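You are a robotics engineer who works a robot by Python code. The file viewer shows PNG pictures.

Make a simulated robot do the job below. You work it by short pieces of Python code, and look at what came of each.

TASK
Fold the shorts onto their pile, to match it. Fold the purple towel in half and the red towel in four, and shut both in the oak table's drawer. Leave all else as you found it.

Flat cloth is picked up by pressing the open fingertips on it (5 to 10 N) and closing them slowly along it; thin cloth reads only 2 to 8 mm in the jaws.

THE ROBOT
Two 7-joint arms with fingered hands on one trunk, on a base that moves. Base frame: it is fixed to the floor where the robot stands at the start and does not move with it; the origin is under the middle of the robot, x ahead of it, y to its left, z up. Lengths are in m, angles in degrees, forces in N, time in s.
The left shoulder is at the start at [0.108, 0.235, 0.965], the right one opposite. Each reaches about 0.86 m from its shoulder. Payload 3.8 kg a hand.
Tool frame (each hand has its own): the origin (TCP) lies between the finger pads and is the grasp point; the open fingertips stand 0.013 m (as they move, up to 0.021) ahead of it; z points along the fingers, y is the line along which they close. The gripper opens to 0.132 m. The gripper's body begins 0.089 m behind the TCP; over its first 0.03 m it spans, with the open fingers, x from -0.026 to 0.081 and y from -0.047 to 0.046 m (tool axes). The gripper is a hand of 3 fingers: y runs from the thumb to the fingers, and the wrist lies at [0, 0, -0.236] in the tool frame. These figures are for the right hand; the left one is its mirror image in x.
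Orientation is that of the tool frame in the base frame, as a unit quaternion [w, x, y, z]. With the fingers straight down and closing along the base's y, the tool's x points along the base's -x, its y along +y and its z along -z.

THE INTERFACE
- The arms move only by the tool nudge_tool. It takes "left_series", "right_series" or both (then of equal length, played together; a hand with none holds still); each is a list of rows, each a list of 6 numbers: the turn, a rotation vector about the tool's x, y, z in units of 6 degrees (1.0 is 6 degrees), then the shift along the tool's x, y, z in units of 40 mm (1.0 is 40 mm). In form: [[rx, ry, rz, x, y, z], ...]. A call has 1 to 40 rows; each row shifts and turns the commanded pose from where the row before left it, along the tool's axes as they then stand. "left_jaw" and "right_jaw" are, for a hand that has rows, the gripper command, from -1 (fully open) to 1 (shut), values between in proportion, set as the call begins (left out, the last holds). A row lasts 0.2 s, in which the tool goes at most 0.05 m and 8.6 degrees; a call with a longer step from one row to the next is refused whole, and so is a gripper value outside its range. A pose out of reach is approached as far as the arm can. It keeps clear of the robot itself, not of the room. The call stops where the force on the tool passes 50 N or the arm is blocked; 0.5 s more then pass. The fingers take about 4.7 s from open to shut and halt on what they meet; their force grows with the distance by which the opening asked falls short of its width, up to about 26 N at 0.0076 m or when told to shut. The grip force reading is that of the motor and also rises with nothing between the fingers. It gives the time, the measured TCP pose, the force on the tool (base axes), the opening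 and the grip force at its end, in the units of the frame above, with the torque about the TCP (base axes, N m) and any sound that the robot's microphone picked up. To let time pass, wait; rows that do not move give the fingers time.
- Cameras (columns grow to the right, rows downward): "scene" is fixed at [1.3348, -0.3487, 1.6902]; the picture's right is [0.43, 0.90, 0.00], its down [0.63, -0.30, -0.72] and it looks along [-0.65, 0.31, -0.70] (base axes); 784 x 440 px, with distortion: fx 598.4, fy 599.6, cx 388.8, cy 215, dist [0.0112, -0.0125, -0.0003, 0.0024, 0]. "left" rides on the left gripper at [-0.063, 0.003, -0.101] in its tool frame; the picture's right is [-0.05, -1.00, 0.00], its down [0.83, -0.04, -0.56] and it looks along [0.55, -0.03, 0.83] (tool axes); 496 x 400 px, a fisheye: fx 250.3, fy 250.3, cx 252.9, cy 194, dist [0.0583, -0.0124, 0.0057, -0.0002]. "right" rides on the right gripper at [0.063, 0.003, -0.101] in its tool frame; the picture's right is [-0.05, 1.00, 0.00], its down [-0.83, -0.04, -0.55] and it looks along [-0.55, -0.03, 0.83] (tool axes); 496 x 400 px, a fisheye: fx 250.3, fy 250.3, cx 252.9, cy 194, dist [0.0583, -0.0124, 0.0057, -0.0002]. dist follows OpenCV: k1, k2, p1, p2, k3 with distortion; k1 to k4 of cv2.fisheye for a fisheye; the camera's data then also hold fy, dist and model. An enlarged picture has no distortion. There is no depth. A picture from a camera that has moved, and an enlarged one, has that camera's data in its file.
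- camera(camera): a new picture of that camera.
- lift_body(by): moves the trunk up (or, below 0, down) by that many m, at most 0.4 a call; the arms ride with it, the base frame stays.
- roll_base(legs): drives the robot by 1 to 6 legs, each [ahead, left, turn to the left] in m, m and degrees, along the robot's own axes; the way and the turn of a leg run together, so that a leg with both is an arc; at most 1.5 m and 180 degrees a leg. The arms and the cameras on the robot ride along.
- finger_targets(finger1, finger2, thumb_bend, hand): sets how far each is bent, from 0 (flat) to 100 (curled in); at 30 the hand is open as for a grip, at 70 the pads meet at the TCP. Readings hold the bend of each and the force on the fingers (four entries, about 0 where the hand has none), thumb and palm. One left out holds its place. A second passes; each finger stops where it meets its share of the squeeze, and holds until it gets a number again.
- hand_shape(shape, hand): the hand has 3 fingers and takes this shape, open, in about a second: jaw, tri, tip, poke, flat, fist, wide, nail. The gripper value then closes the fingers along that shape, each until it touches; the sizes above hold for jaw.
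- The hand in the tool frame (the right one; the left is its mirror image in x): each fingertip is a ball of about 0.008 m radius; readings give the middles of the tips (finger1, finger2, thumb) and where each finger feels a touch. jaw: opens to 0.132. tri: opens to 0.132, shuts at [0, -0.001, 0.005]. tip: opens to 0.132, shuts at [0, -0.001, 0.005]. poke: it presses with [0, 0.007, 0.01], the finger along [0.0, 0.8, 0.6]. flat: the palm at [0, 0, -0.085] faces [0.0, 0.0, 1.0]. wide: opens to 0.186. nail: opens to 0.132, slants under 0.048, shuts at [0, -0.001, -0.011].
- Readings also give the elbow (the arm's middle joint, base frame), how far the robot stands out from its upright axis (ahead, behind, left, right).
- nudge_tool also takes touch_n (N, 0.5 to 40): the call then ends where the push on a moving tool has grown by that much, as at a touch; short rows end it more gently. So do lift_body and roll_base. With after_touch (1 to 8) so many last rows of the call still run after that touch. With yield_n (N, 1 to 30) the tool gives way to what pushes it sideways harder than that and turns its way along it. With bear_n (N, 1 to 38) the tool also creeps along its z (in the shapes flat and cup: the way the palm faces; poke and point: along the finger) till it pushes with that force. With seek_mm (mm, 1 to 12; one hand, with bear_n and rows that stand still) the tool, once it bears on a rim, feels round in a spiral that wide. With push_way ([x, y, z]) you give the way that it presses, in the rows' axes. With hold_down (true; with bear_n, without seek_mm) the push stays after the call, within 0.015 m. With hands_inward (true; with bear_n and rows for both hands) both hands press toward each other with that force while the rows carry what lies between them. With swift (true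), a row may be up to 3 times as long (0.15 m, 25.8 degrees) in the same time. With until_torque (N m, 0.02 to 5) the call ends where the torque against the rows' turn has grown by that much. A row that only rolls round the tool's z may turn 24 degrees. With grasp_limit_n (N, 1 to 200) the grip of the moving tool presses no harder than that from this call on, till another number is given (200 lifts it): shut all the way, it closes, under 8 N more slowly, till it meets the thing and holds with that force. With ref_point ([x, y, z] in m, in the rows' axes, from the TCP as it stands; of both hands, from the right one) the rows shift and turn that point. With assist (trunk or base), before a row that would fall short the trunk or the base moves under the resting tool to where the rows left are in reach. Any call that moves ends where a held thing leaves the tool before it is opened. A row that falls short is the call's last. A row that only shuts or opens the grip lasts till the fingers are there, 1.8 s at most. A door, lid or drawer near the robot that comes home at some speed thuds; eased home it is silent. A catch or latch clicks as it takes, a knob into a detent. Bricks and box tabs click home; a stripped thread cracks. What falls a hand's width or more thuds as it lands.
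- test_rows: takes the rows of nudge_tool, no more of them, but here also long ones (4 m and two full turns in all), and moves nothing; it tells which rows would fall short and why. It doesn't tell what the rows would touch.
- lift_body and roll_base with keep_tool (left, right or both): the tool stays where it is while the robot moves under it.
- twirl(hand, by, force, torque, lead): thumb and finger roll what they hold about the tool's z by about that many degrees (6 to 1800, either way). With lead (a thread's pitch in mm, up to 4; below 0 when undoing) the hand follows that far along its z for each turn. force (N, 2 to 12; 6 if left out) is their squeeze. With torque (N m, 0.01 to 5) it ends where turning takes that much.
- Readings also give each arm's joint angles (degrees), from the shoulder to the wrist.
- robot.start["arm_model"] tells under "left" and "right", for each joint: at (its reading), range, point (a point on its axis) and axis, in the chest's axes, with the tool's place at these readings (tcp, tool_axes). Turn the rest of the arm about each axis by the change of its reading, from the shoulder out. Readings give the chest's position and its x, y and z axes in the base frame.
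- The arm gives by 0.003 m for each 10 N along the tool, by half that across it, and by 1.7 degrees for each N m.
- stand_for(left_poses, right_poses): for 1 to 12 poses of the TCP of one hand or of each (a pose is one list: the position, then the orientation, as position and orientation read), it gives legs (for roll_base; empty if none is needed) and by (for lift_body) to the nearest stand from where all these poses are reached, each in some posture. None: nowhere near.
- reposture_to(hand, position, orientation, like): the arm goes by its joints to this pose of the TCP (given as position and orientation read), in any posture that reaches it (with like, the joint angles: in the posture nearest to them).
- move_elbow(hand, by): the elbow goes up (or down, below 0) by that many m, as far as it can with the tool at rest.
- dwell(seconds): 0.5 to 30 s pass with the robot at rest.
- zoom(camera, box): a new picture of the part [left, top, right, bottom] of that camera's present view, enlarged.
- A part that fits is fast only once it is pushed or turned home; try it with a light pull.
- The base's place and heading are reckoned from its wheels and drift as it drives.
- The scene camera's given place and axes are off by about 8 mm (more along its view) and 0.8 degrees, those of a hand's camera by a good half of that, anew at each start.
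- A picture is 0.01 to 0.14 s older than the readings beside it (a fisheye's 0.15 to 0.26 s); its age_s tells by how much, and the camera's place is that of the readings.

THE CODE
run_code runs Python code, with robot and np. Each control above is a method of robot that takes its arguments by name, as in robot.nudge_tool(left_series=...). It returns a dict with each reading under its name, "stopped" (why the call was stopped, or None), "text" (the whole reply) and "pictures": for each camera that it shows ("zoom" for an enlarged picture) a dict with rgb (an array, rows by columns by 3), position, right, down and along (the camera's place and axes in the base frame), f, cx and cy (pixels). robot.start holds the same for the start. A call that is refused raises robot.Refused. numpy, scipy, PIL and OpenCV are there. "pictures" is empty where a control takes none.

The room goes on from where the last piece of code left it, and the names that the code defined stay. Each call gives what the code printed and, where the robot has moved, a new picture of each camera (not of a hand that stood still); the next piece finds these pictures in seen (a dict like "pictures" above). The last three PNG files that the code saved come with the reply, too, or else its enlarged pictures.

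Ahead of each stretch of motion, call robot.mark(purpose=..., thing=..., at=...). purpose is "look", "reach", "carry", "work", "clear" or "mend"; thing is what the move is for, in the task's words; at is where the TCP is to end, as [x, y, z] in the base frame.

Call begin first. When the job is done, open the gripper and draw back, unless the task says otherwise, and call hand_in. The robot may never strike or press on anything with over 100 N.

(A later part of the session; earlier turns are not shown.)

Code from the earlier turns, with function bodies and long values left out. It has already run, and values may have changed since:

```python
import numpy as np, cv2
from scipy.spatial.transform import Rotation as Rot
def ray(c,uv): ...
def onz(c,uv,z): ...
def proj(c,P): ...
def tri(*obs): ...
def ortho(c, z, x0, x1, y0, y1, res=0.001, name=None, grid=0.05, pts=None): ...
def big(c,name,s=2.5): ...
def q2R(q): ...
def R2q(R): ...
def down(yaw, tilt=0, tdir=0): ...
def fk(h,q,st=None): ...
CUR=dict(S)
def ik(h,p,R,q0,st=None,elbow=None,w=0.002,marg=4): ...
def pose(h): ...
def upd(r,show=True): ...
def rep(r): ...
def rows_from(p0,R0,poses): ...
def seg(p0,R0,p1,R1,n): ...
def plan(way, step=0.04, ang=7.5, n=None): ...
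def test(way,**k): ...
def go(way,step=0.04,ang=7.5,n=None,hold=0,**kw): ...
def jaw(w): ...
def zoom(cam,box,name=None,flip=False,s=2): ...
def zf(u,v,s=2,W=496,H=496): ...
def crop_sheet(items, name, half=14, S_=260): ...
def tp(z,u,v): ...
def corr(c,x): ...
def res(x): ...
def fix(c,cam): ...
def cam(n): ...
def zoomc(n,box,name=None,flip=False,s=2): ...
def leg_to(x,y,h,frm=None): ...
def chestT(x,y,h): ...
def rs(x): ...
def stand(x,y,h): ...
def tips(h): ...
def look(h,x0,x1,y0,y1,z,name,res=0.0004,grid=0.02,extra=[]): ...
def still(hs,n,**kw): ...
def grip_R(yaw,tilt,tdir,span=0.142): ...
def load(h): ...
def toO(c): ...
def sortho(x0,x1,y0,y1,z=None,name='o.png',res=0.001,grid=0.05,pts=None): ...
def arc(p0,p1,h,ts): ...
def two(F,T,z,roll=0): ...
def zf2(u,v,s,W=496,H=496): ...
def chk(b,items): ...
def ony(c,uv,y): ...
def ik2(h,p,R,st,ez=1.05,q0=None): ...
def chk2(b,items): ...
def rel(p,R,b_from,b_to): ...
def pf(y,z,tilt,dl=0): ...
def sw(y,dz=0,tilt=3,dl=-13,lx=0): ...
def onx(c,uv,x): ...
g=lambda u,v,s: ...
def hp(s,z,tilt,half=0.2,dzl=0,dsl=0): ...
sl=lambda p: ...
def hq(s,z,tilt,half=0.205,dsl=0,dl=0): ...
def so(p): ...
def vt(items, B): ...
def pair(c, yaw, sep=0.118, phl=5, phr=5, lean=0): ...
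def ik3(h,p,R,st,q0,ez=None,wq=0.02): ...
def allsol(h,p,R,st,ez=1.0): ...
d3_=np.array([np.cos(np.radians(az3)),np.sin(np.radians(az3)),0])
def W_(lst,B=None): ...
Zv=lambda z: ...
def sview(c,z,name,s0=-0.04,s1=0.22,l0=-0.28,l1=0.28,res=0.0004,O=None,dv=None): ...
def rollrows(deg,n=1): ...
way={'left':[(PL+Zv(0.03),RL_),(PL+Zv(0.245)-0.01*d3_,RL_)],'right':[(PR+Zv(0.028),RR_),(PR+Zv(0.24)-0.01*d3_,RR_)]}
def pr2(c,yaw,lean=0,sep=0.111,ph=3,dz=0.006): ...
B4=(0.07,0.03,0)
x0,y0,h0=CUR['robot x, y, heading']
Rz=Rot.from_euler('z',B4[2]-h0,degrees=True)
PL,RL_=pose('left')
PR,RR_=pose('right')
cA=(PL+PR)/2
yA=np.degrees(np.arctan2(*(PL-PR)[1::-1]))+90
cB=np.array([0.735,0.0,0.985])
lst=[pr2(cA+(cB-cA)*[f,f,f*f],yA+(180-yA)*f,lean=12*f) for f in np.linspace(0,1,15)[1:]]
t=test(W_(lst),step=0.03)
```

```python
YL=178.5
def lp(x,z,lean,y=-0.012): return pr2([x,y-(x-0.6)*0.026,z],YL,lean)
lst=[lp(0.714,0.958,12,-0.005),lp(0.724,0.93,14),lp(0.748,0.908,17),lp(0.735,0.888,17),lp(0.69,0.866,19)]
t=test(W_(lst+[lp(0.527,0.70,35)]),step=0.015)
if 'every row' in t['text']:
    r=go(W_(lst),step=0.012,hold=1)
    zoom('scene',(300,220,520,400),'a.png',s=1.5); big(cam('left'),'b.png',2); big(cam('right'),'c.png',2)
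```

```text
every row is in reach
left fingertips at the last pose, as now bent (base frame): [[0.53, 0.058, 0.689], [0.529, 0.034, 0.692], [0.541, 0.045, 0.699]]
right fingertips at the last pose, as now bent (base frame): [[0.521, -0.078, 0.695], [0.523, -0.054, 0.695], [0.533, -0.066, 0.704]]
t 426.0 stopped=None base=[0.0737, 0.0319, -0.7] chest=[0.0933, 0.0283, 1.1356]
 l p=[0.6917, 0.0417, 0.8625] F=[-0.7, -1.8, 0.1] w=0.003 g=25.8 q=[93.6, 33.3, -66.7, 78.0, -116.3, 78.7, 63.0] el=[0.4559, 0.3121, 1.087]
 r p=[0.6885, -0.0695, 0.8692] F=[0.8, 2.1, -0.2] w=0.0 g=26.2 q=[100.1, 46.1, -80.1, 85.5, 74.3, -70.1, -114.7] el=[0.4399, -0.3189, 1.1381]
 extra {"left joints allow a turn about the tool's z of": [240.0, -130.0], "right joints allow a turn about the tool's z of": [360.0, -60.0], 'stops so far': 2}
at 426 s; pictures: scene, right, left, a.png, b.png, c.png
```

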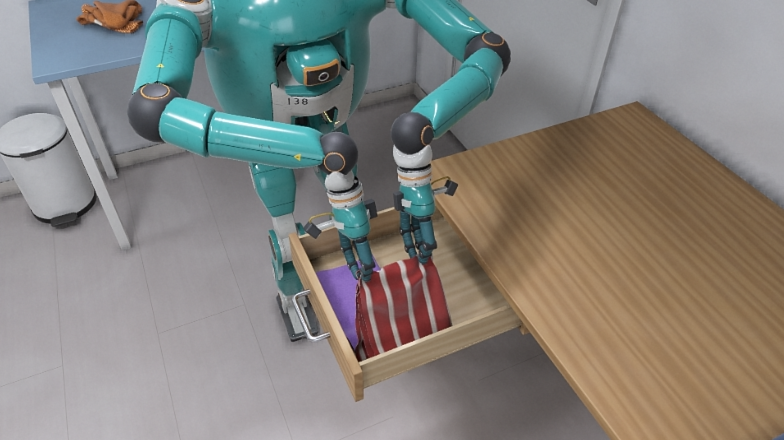

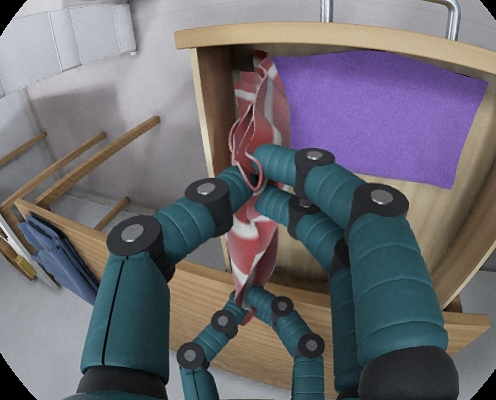

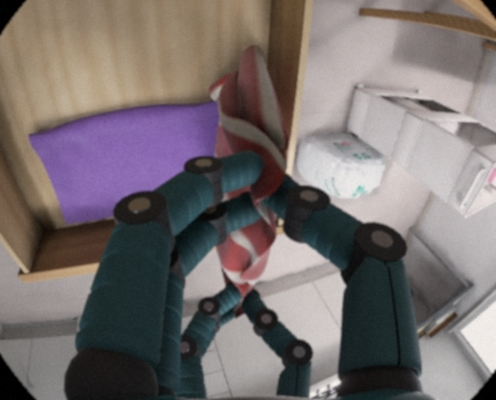

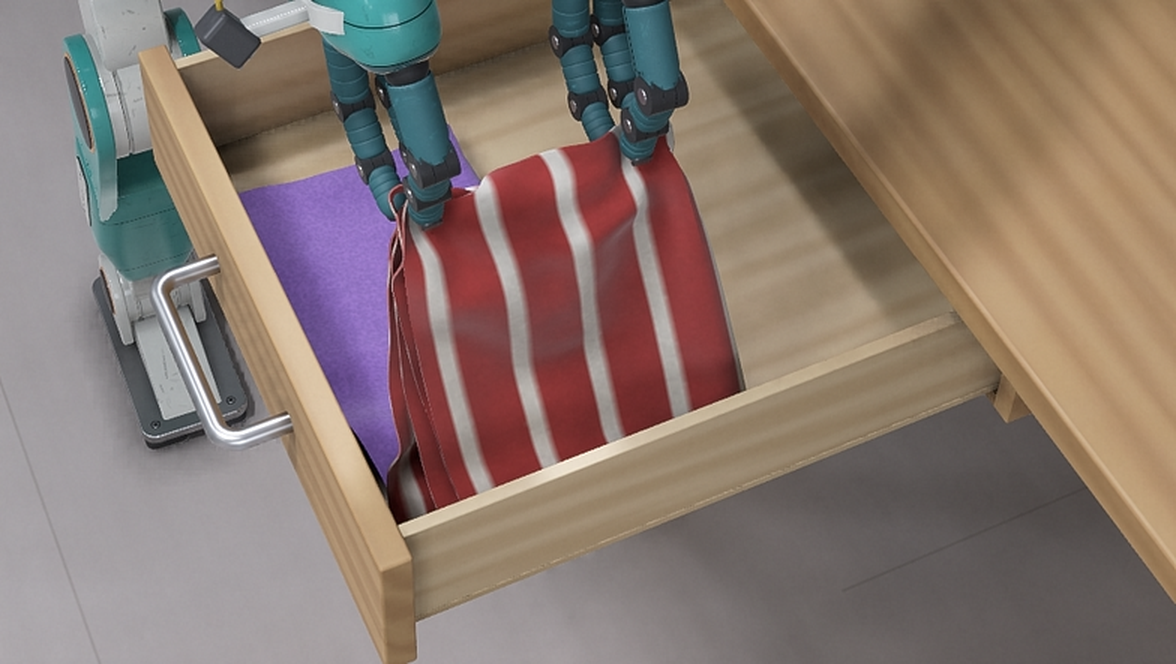

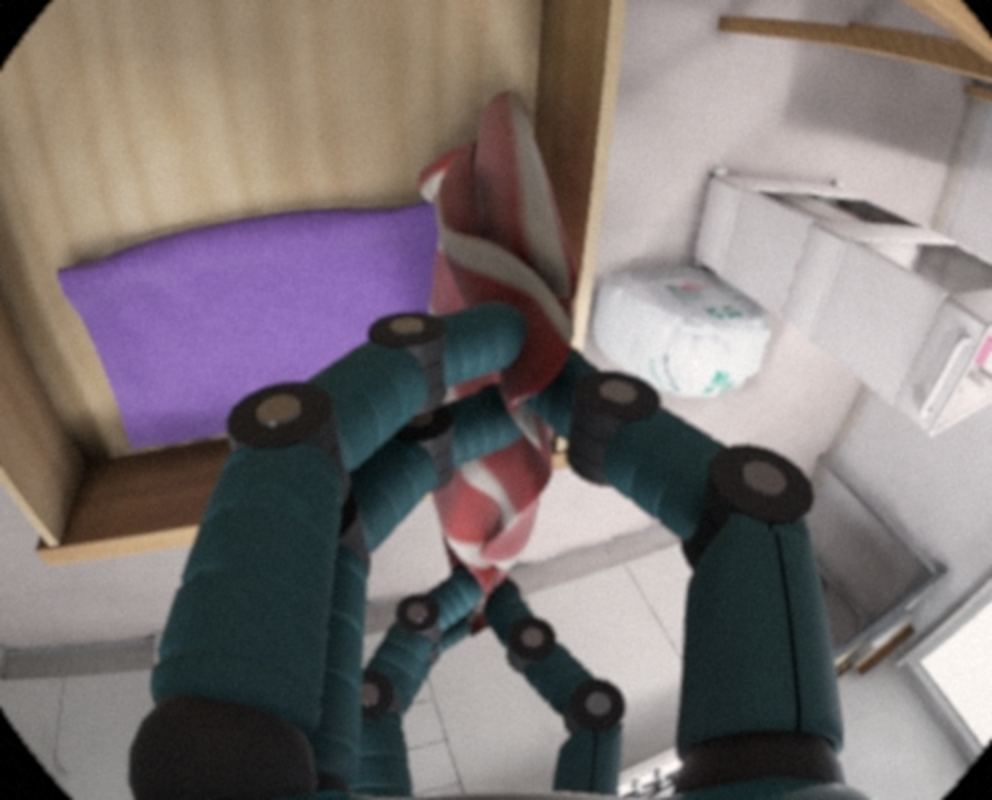

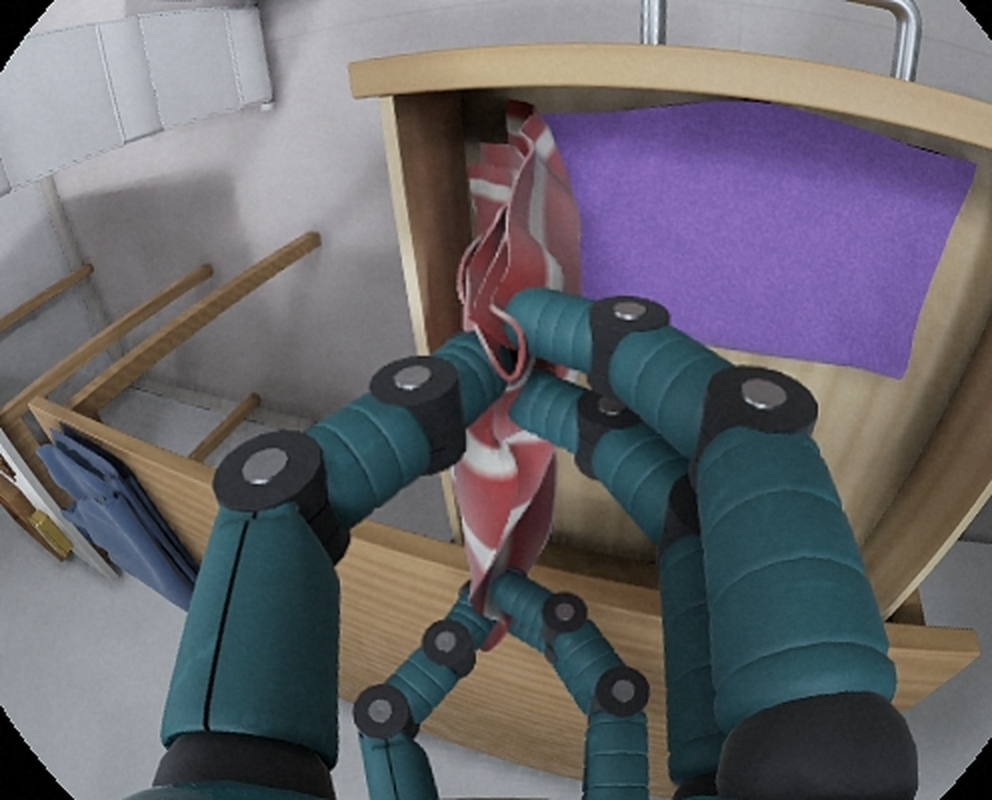

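```python
zoom('left',(180,30,310,170),'a.png',s=1.6)
look('left',0.60,0.82,-0.04,0.14,0.668,'b.png',res=0.0003)
look('right',0.60,0.82,-0.15,0.10,0.67,'c.png',res=0.0003)
```

```text
at 426 s; pictures: a.png, b.png, c.png
```

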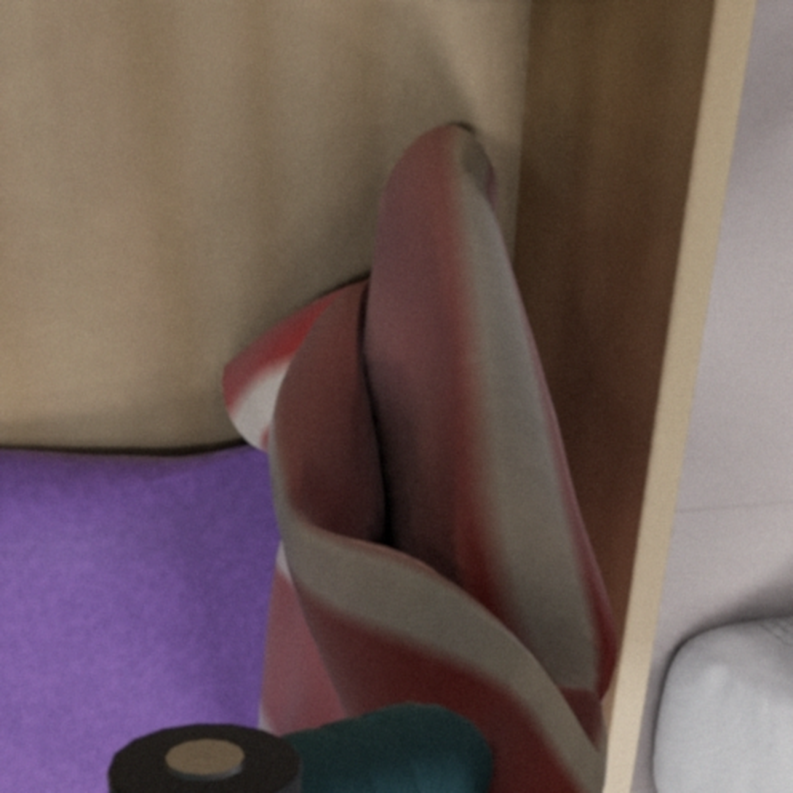

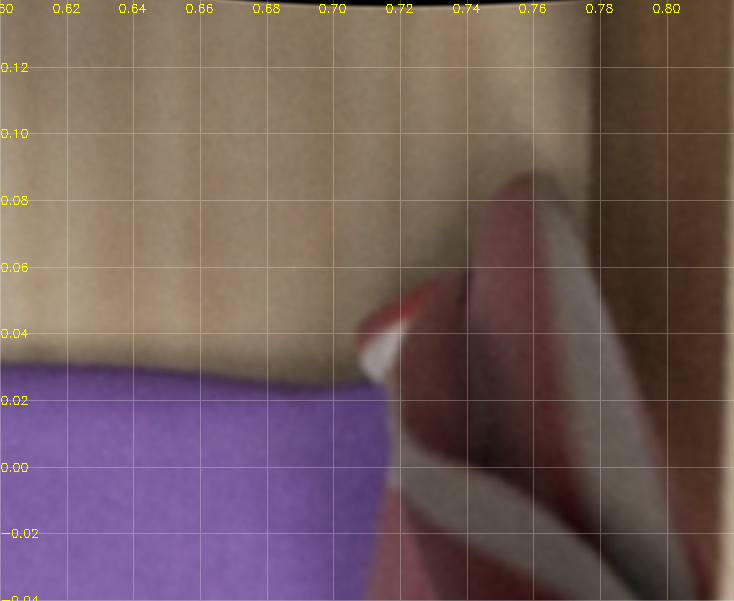

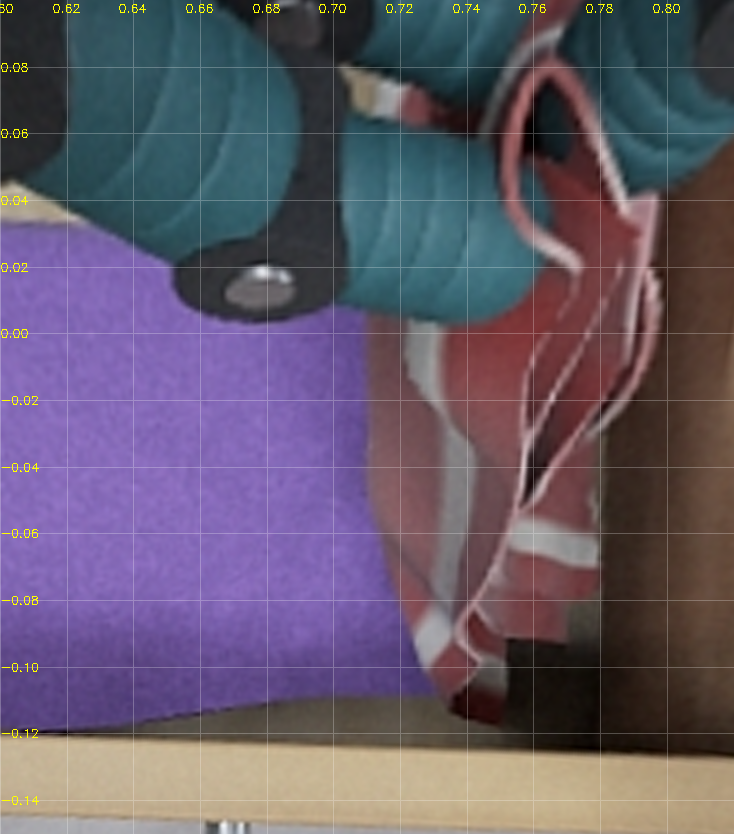

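```python
def pr3(c,lean,roll,yl=0,yaw=YL):
    L,R=pr2(c,yaw,lean); c=np.array(c,float); Q=Rot.from_euler('x',-roll,degrees=True)
    return ((c+Q.apply(L[0]-c),Rot.from_euler('z',yl,degrees=True)*Q*L[1]),(c+Q.apply(R[0]-c),Q*R[1]))
lst=[pr3([0.71,0.005,0.90],16,3,-4),pr3([0.725,0.055,0.915],13,9,-12)]
t=test(W_(lst),step=0.015)
if 'every row' in t['text']:
    robot.mark(purpose='mend',thing='red towel',at=lst[-1][1][0].tolist())
    r=go(W_(lst),step=0.012,hold=2)
    zoom('scene',(300,200,520,380),'a.png',s=1.5); big(cam('left'),'b.png',2); big(cam('right'),'c.png',2)
```

```text
every row is in reach
left fingertips at the last pose, as now bent (base frame): [[0.727, 0.12, 0.897], [0.722, 0.097, 0.903], [0.738, 0.106, 0.904]]
right fingertips at the last pose, as now bent (base frame): [[0.716, -0.013, 0.922], [0.718, 0.011, 0.918], [0.731, -0.001, 0.925]]
t 428.8 stopped=None base=[0.0737, 0.0318, -0.7] chest=[0.093, 0.0279, 1.1356]
 l p=[0.7269, 0.1083, 0.9041] F=[-0.2, -0.2, -0.1] w=0.003 g=25.5 q=[93.4, 40.3, -58.0, 65.5, -98.4, 79.0, 30.6] el=[0.4511, 0.35, 1.103]
 r p=[0.7234, -0.0008, 0.9269] F=[0.2, 0.2, -0.7] w=0.0 g=26.0 q=[111.0, 24.6, -79.2, 52.6, 81.8, -84.4, -128.3] el=[0.458, -0.1869, 1.1641]
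 extra {'left_mean force': [-0.4, 0.06, -0.01], 'right_mean force': [0.33, 0.44, -0.46], "left joints allow a turn about the tool's z of": [200.0, -140.0], "right joints allow a turn about the tool's z of": [300.0, -40.0], 'stops so far': 2}
at 429 s; pictures: scene, right, left, a.png, b.png, c.png
```

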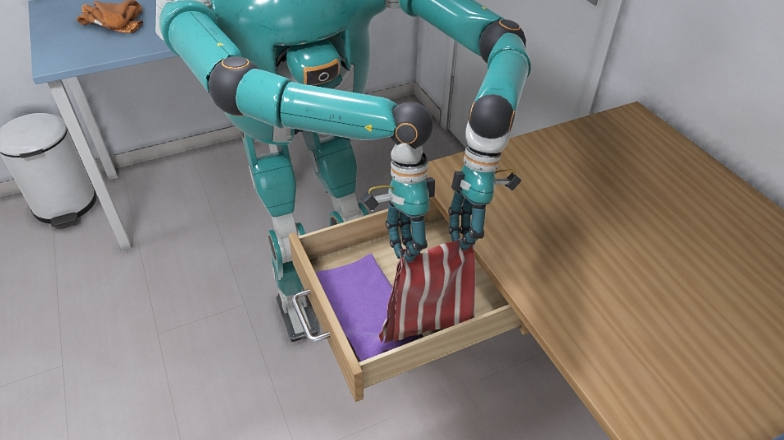

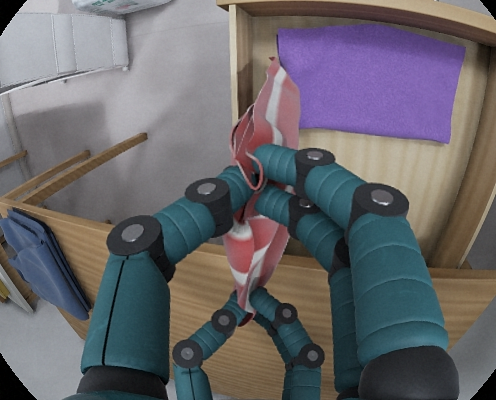

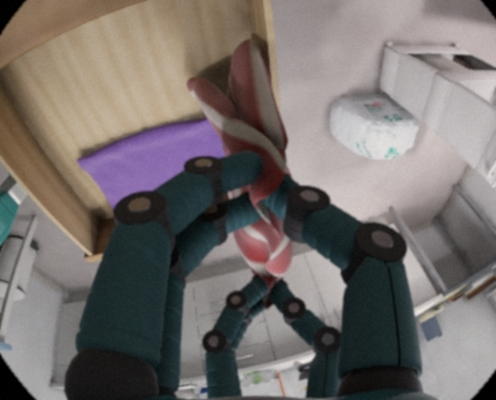

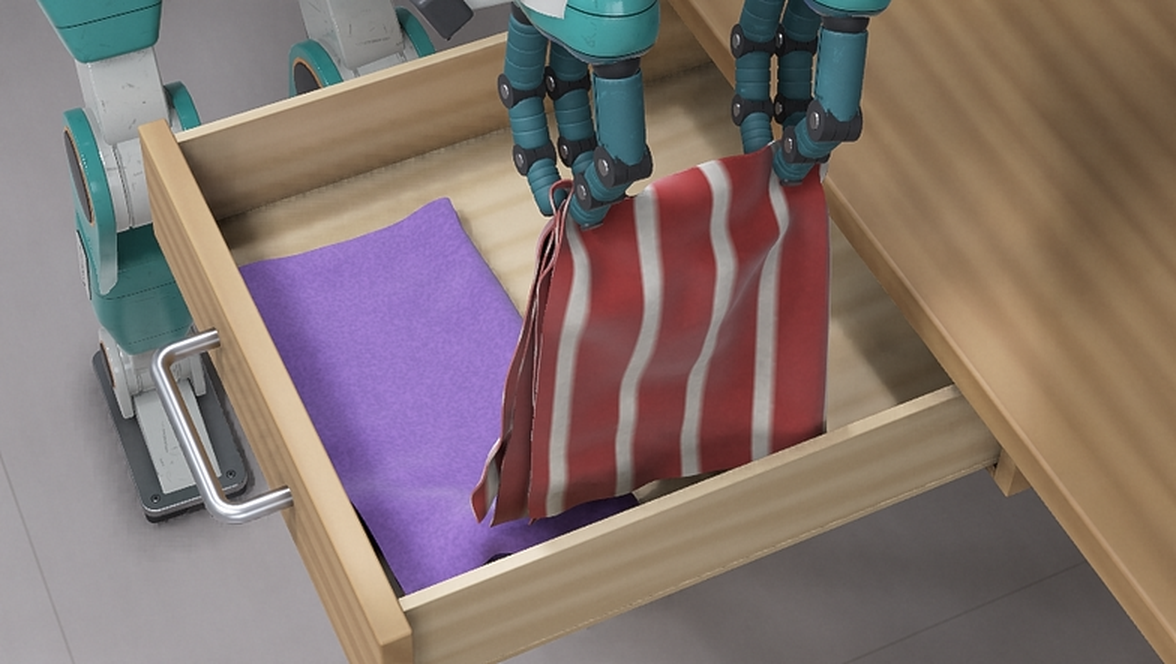

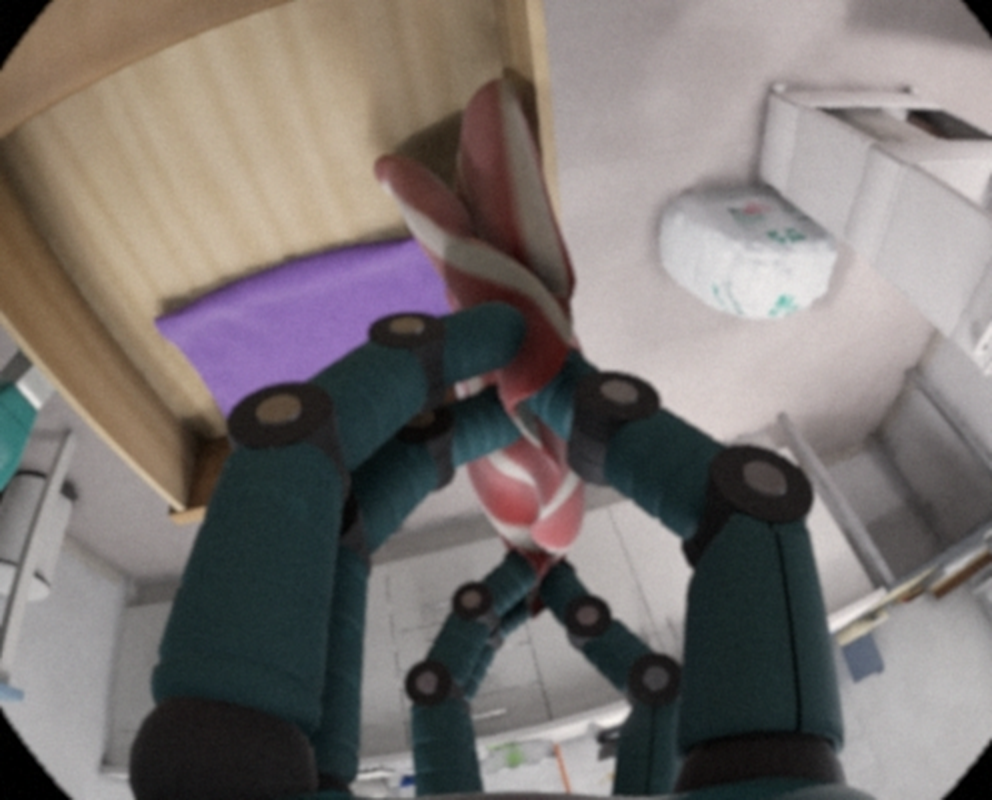

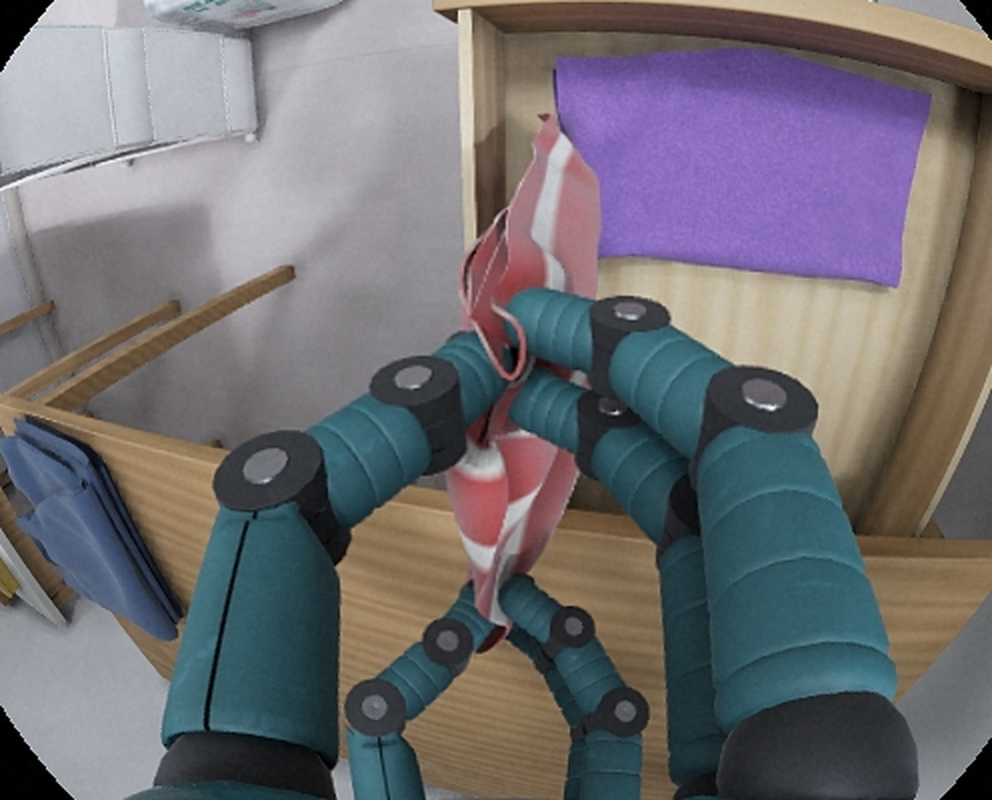

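```python
look('left',0.60,0.84,-0.04,0.18,0.68,'b.png',res=0.0003)
look('right',0.60,0.84,-0.15,0.10,0.72,'c.png',res=0.0003)
```

```text
at 429 s; pictures: b.png, c.png
```

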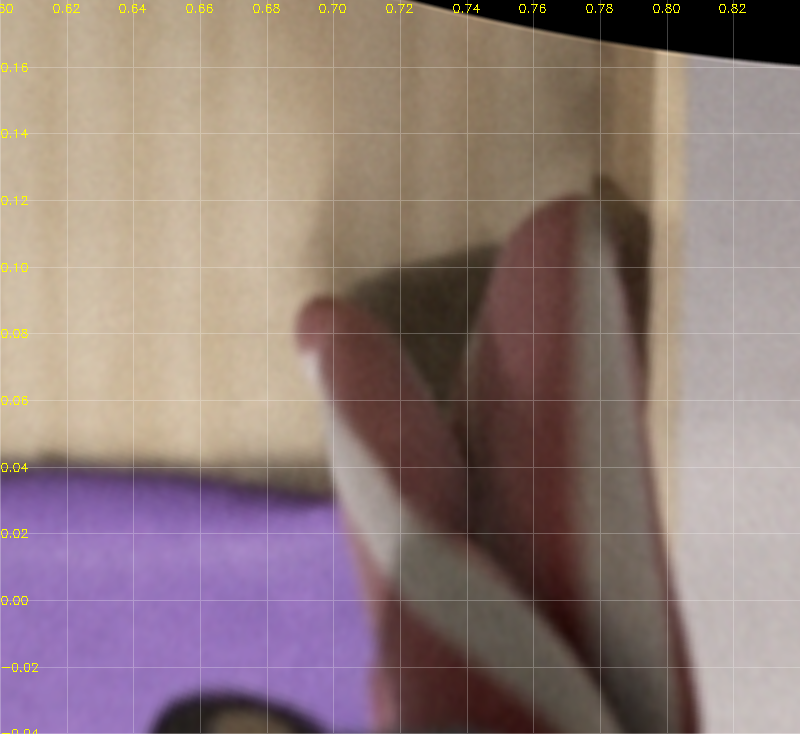

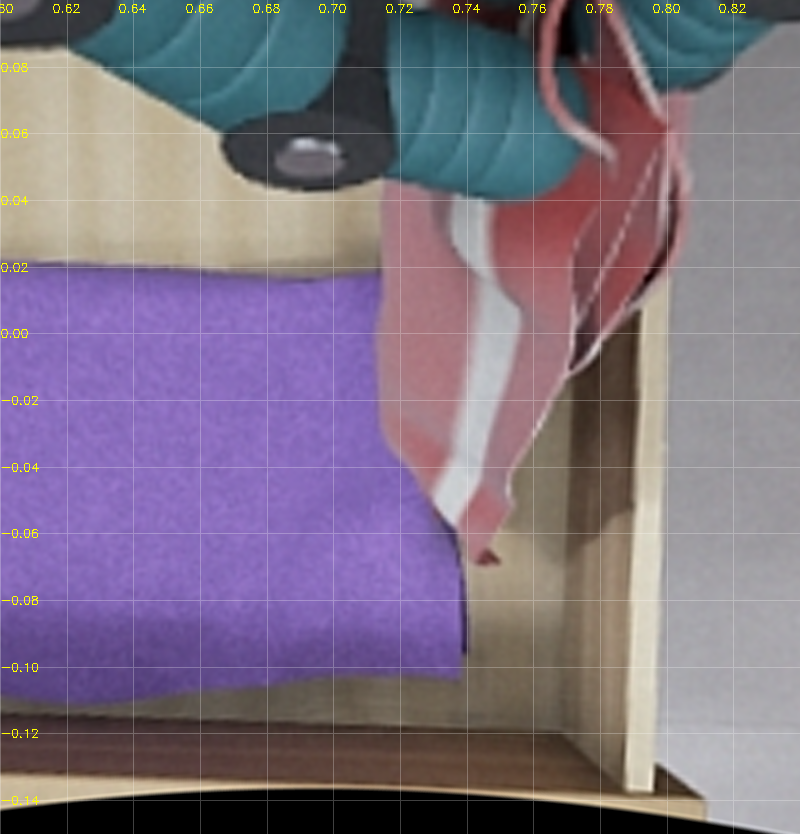

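```python
lst=[pr3([0.728,0.053,0.902],14,9,-12),pr3([0.715,0.028,0.889],15,9,-12),pr3([0.686,0.012,0.868],18,6,-10)]
t=test(W_(lst),step=0.01)
if 'every row' in t['text']:
    robot.mark(purpose='carry',thing='red towel',at=[0.527,-0.06,0.70])
    r=go(W_(lst),step=0.008,hold=1)
    zoom('scene',(300,220,520,400),'a.png',s=1.5); big(cam('left'),'b.png',2); big(cam('right'),'c.png',2)
```

```text
every row is in reach
left fingertips at the last pose, as now bent (base frame): [[0.687, 0.078, 0.852], [0.683, 0.055, 0.857], [0.699, 0.065, 0.86]]
right fingertips at the last pose, as now bent (base frame): [[0.678, -0.055, 0.871], [0.68, -0.031, 0.868], [0.693, -0.043, 0.875]]
t 432.0 stopped=None base=[0.0737, 0.0319, -0.7] chest=[0.0934, 0.0286, 1.1349]
 l p=[0.6874, 0.0669, 0.8592] F=[0.0, -0.1, 0.1] w=0.003 g=25.8 q=[88.7, 40.4, -62.1, 81.9, -109.9, 73.3, 49.0] el=[0.4439, 0.358, 1.075]
 r p=[0.6849, -0.0428, 0.8762] F=[0.6, 0.4, -0.2] w=0.0 g=26.3 q=[104.4, 39.3, -82.5, 80.8, 74.8, -76.2, -113.0] el=[0.452, -0.277, 1.1471]
 extra {"left joints allow a turn about the tool's z of": [220.0, -150.0], "right joints allow a turn about the tool's z of": [350.0, -60.0], 'stops so far': 2}
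at 432 s; pictures: scene, right, left, a.png, b.png, c.png
```

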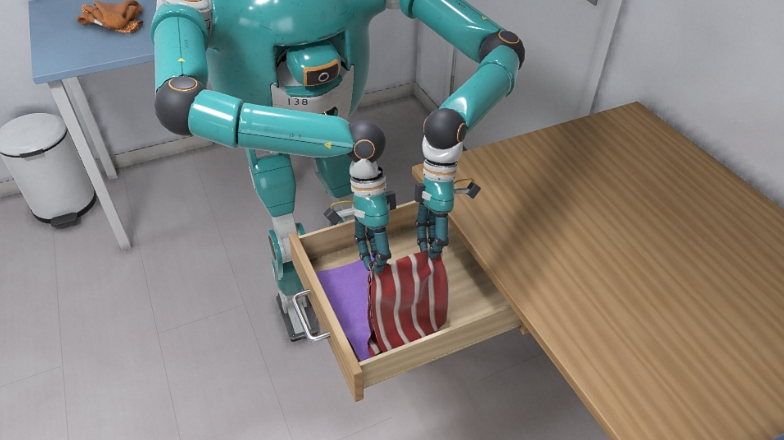

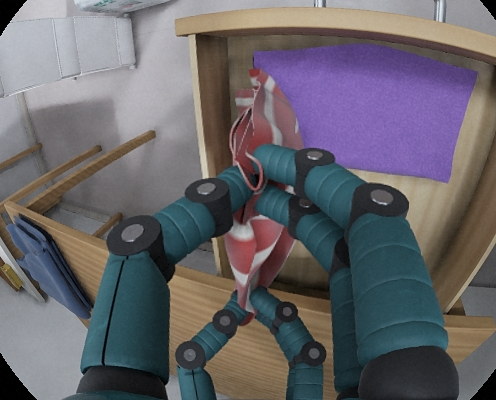

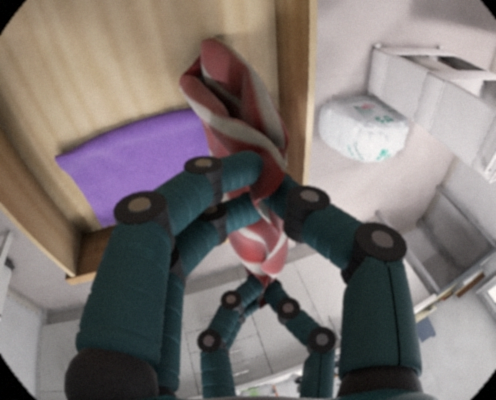

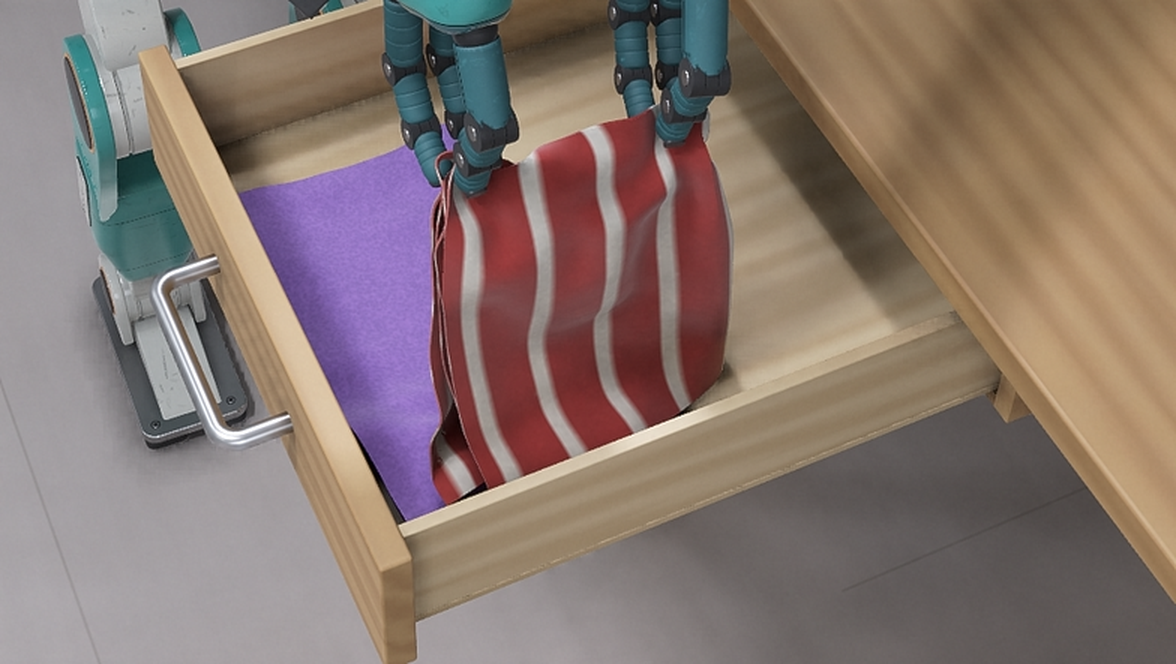

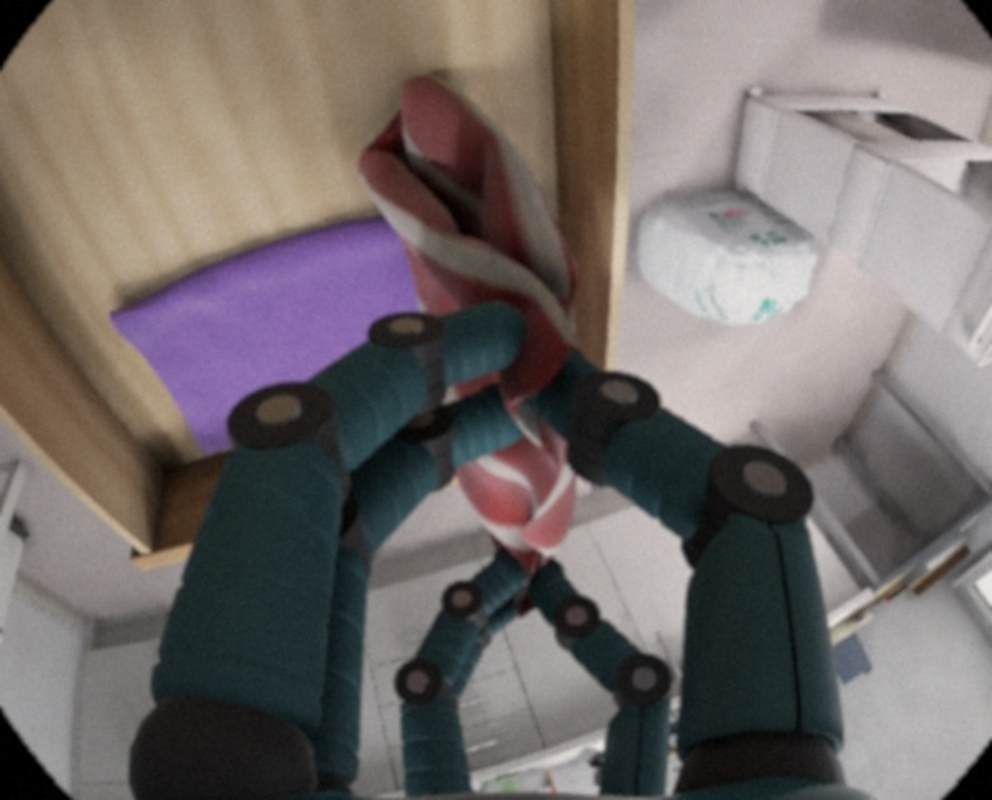

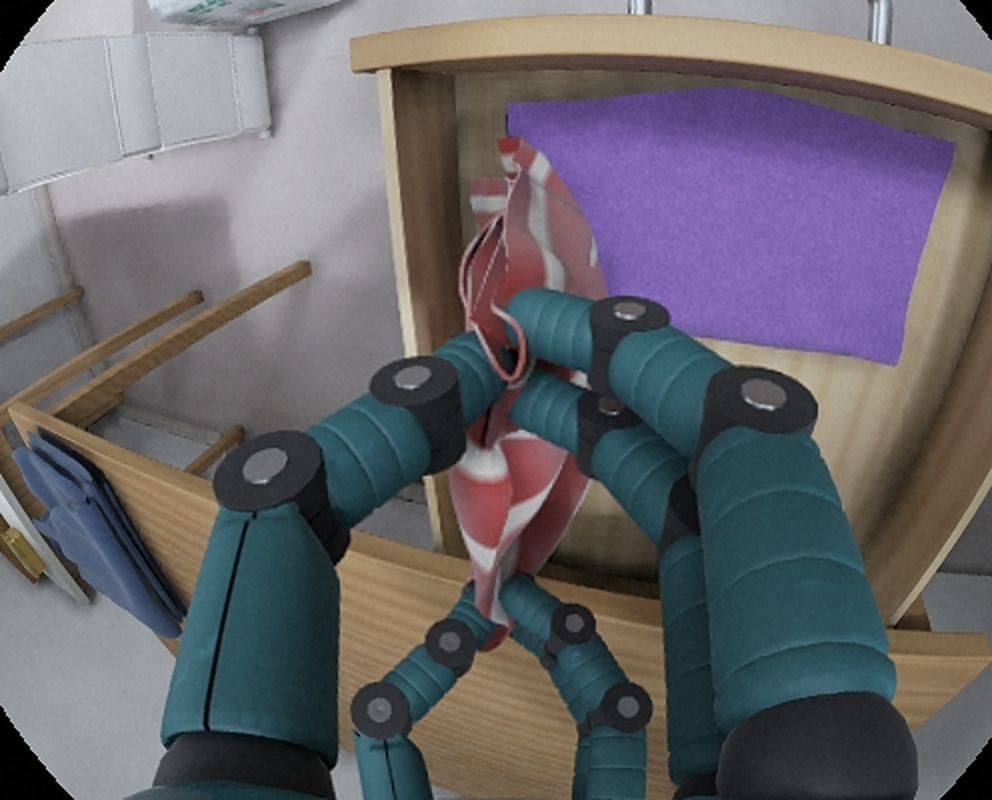

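```python
zoom('left',(160,20,310,170),'d.png',s=1.2)
lst=[pr3([0.65,0.004,0.845],21,3,-6),pr3([0.60,0.0,0.795],26,1,-3)]
t=test(W_(lst),step=0.012)
if 'every row' in t['text']:
    r=go(W_(lst),step=0.012,hold=1)
    zoom('scene',(300,220,520,400),'a.png',s=1.5); big(cam('left'),'b.png',2); big(cam('right'),'c.png',2)
```

```text
every row is in reach
left fingertips at the last pose, as now bent (base frame): [[0.601, 0.068, 0.785], [0.599, 0.044, 0.787], [0.613, 0.055, 0.793]]
right fingertips at the last pose, as now bent (base frame): [[0.594, -0.067, 0.791], [0.595, -0.043, 0.791], [0.607, -0.056, 0.798]]
t 435.6 stopped=None base=[0.0737, 0.0319, -0.7] chest=[0.0933, 0.0285, 1.1352]
 l p=[0.6013, 0.0558, 0.7912] F=[-0.6, -1.9, 0.0] w=0.003 g=26.0 q=[80.5, 39.7, -70.6, 104.3, -135.1, 77.9, 79.1] el=[0.4269, 0.3679, 1.029]
 r p=[0.5993, -0.0559, 0.799] F=[0.9, 2.1, -0.2] w=0.0 g=25.7 q=[93.8, 47.9, -87.9, 108.7, 51.3, -69.6, -88.4] el=[0.429, -0.3389, 1.1052]
 extra {"left joints allow a turn about the tool's z of": [310.0, -120.0], "right joints allow a turn about the tool's z of": [340.0, -130.0], 'stops so far': 2}
at 436 s; pictures: scene, right, left, a.png, b.png, c.png
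```

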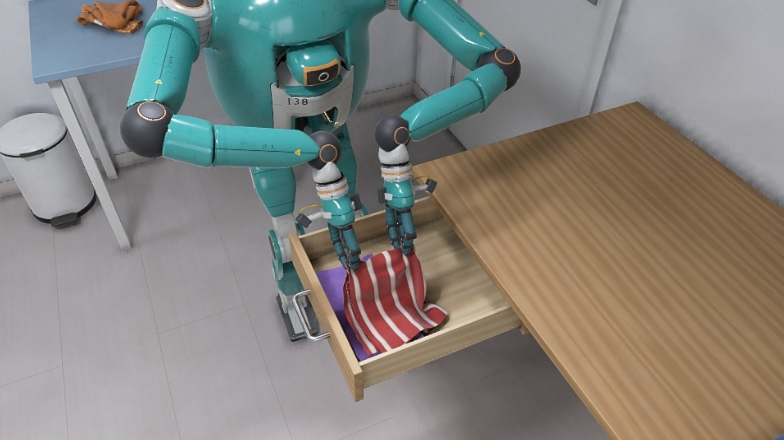

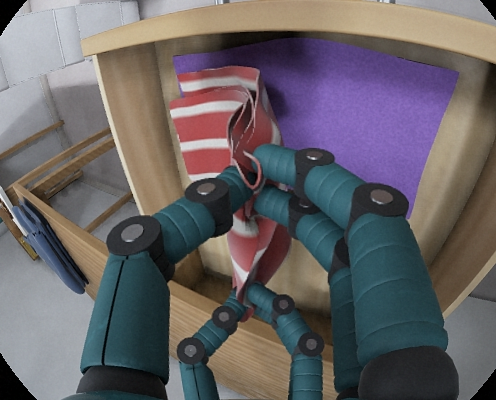

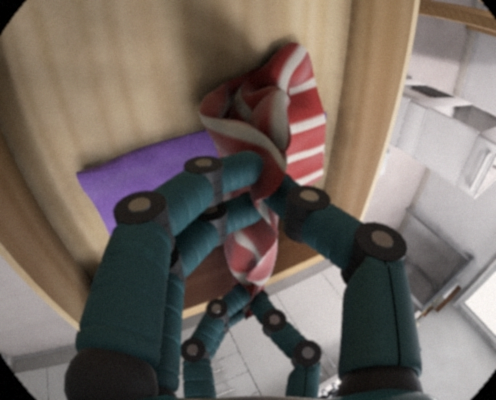

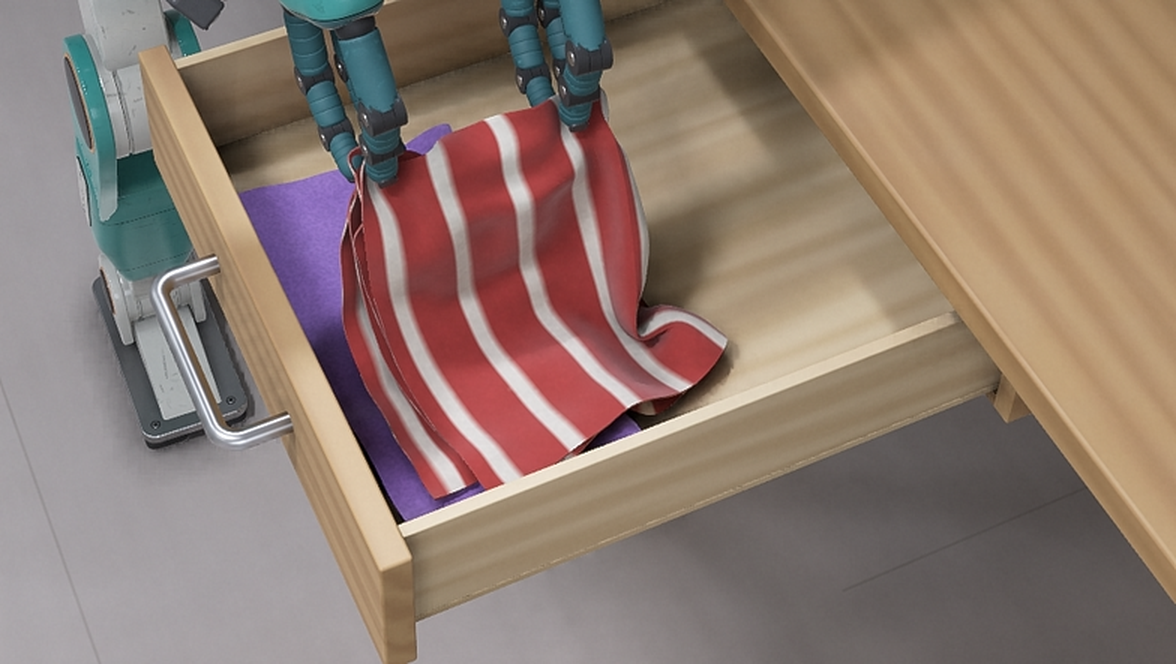

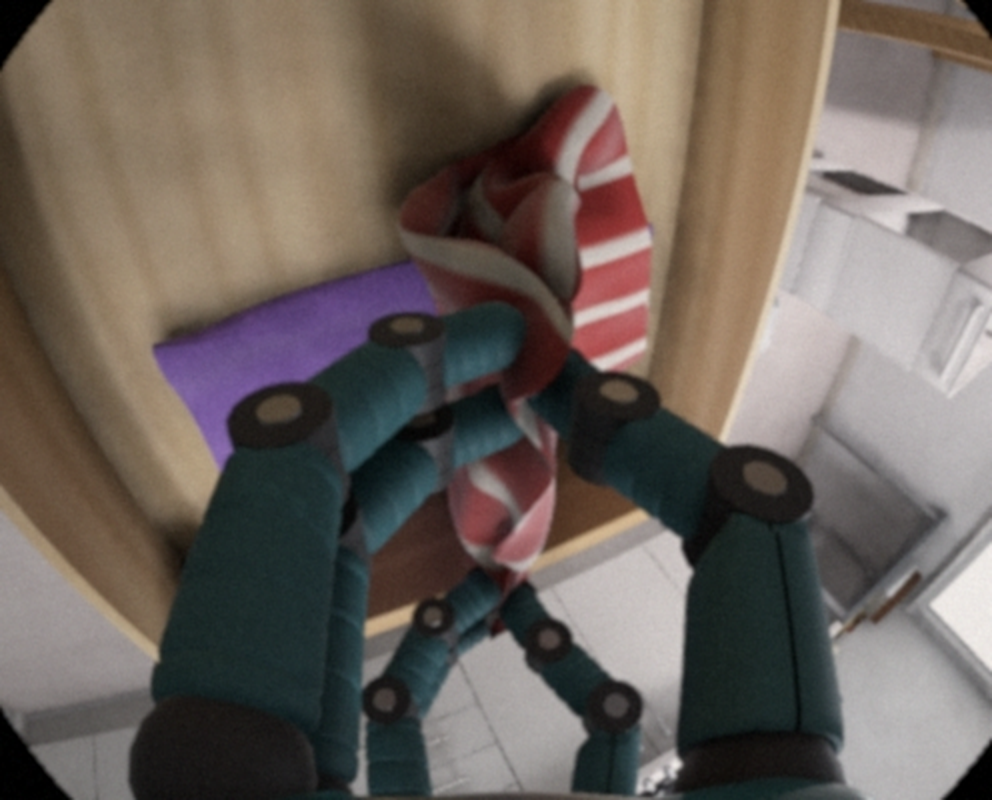

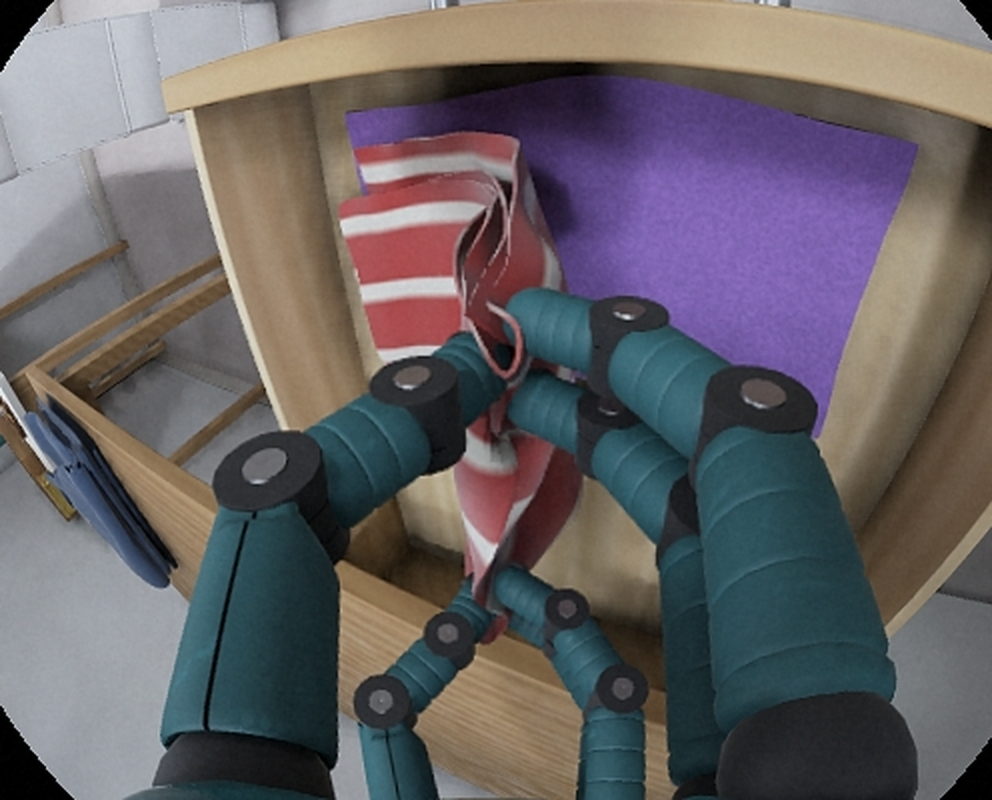

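```python
zoom('left',(180,25,340,185),'a.png',s=1.3)
look('left',0.55,0.80,-0.06,0.14,0.675,'b.png',res=0.0003)
zoom('scene',(395,285,465,345),'c.png',s=1.4)
```

```text
at 436 s; pictures: a.png, b.png, c.png
```

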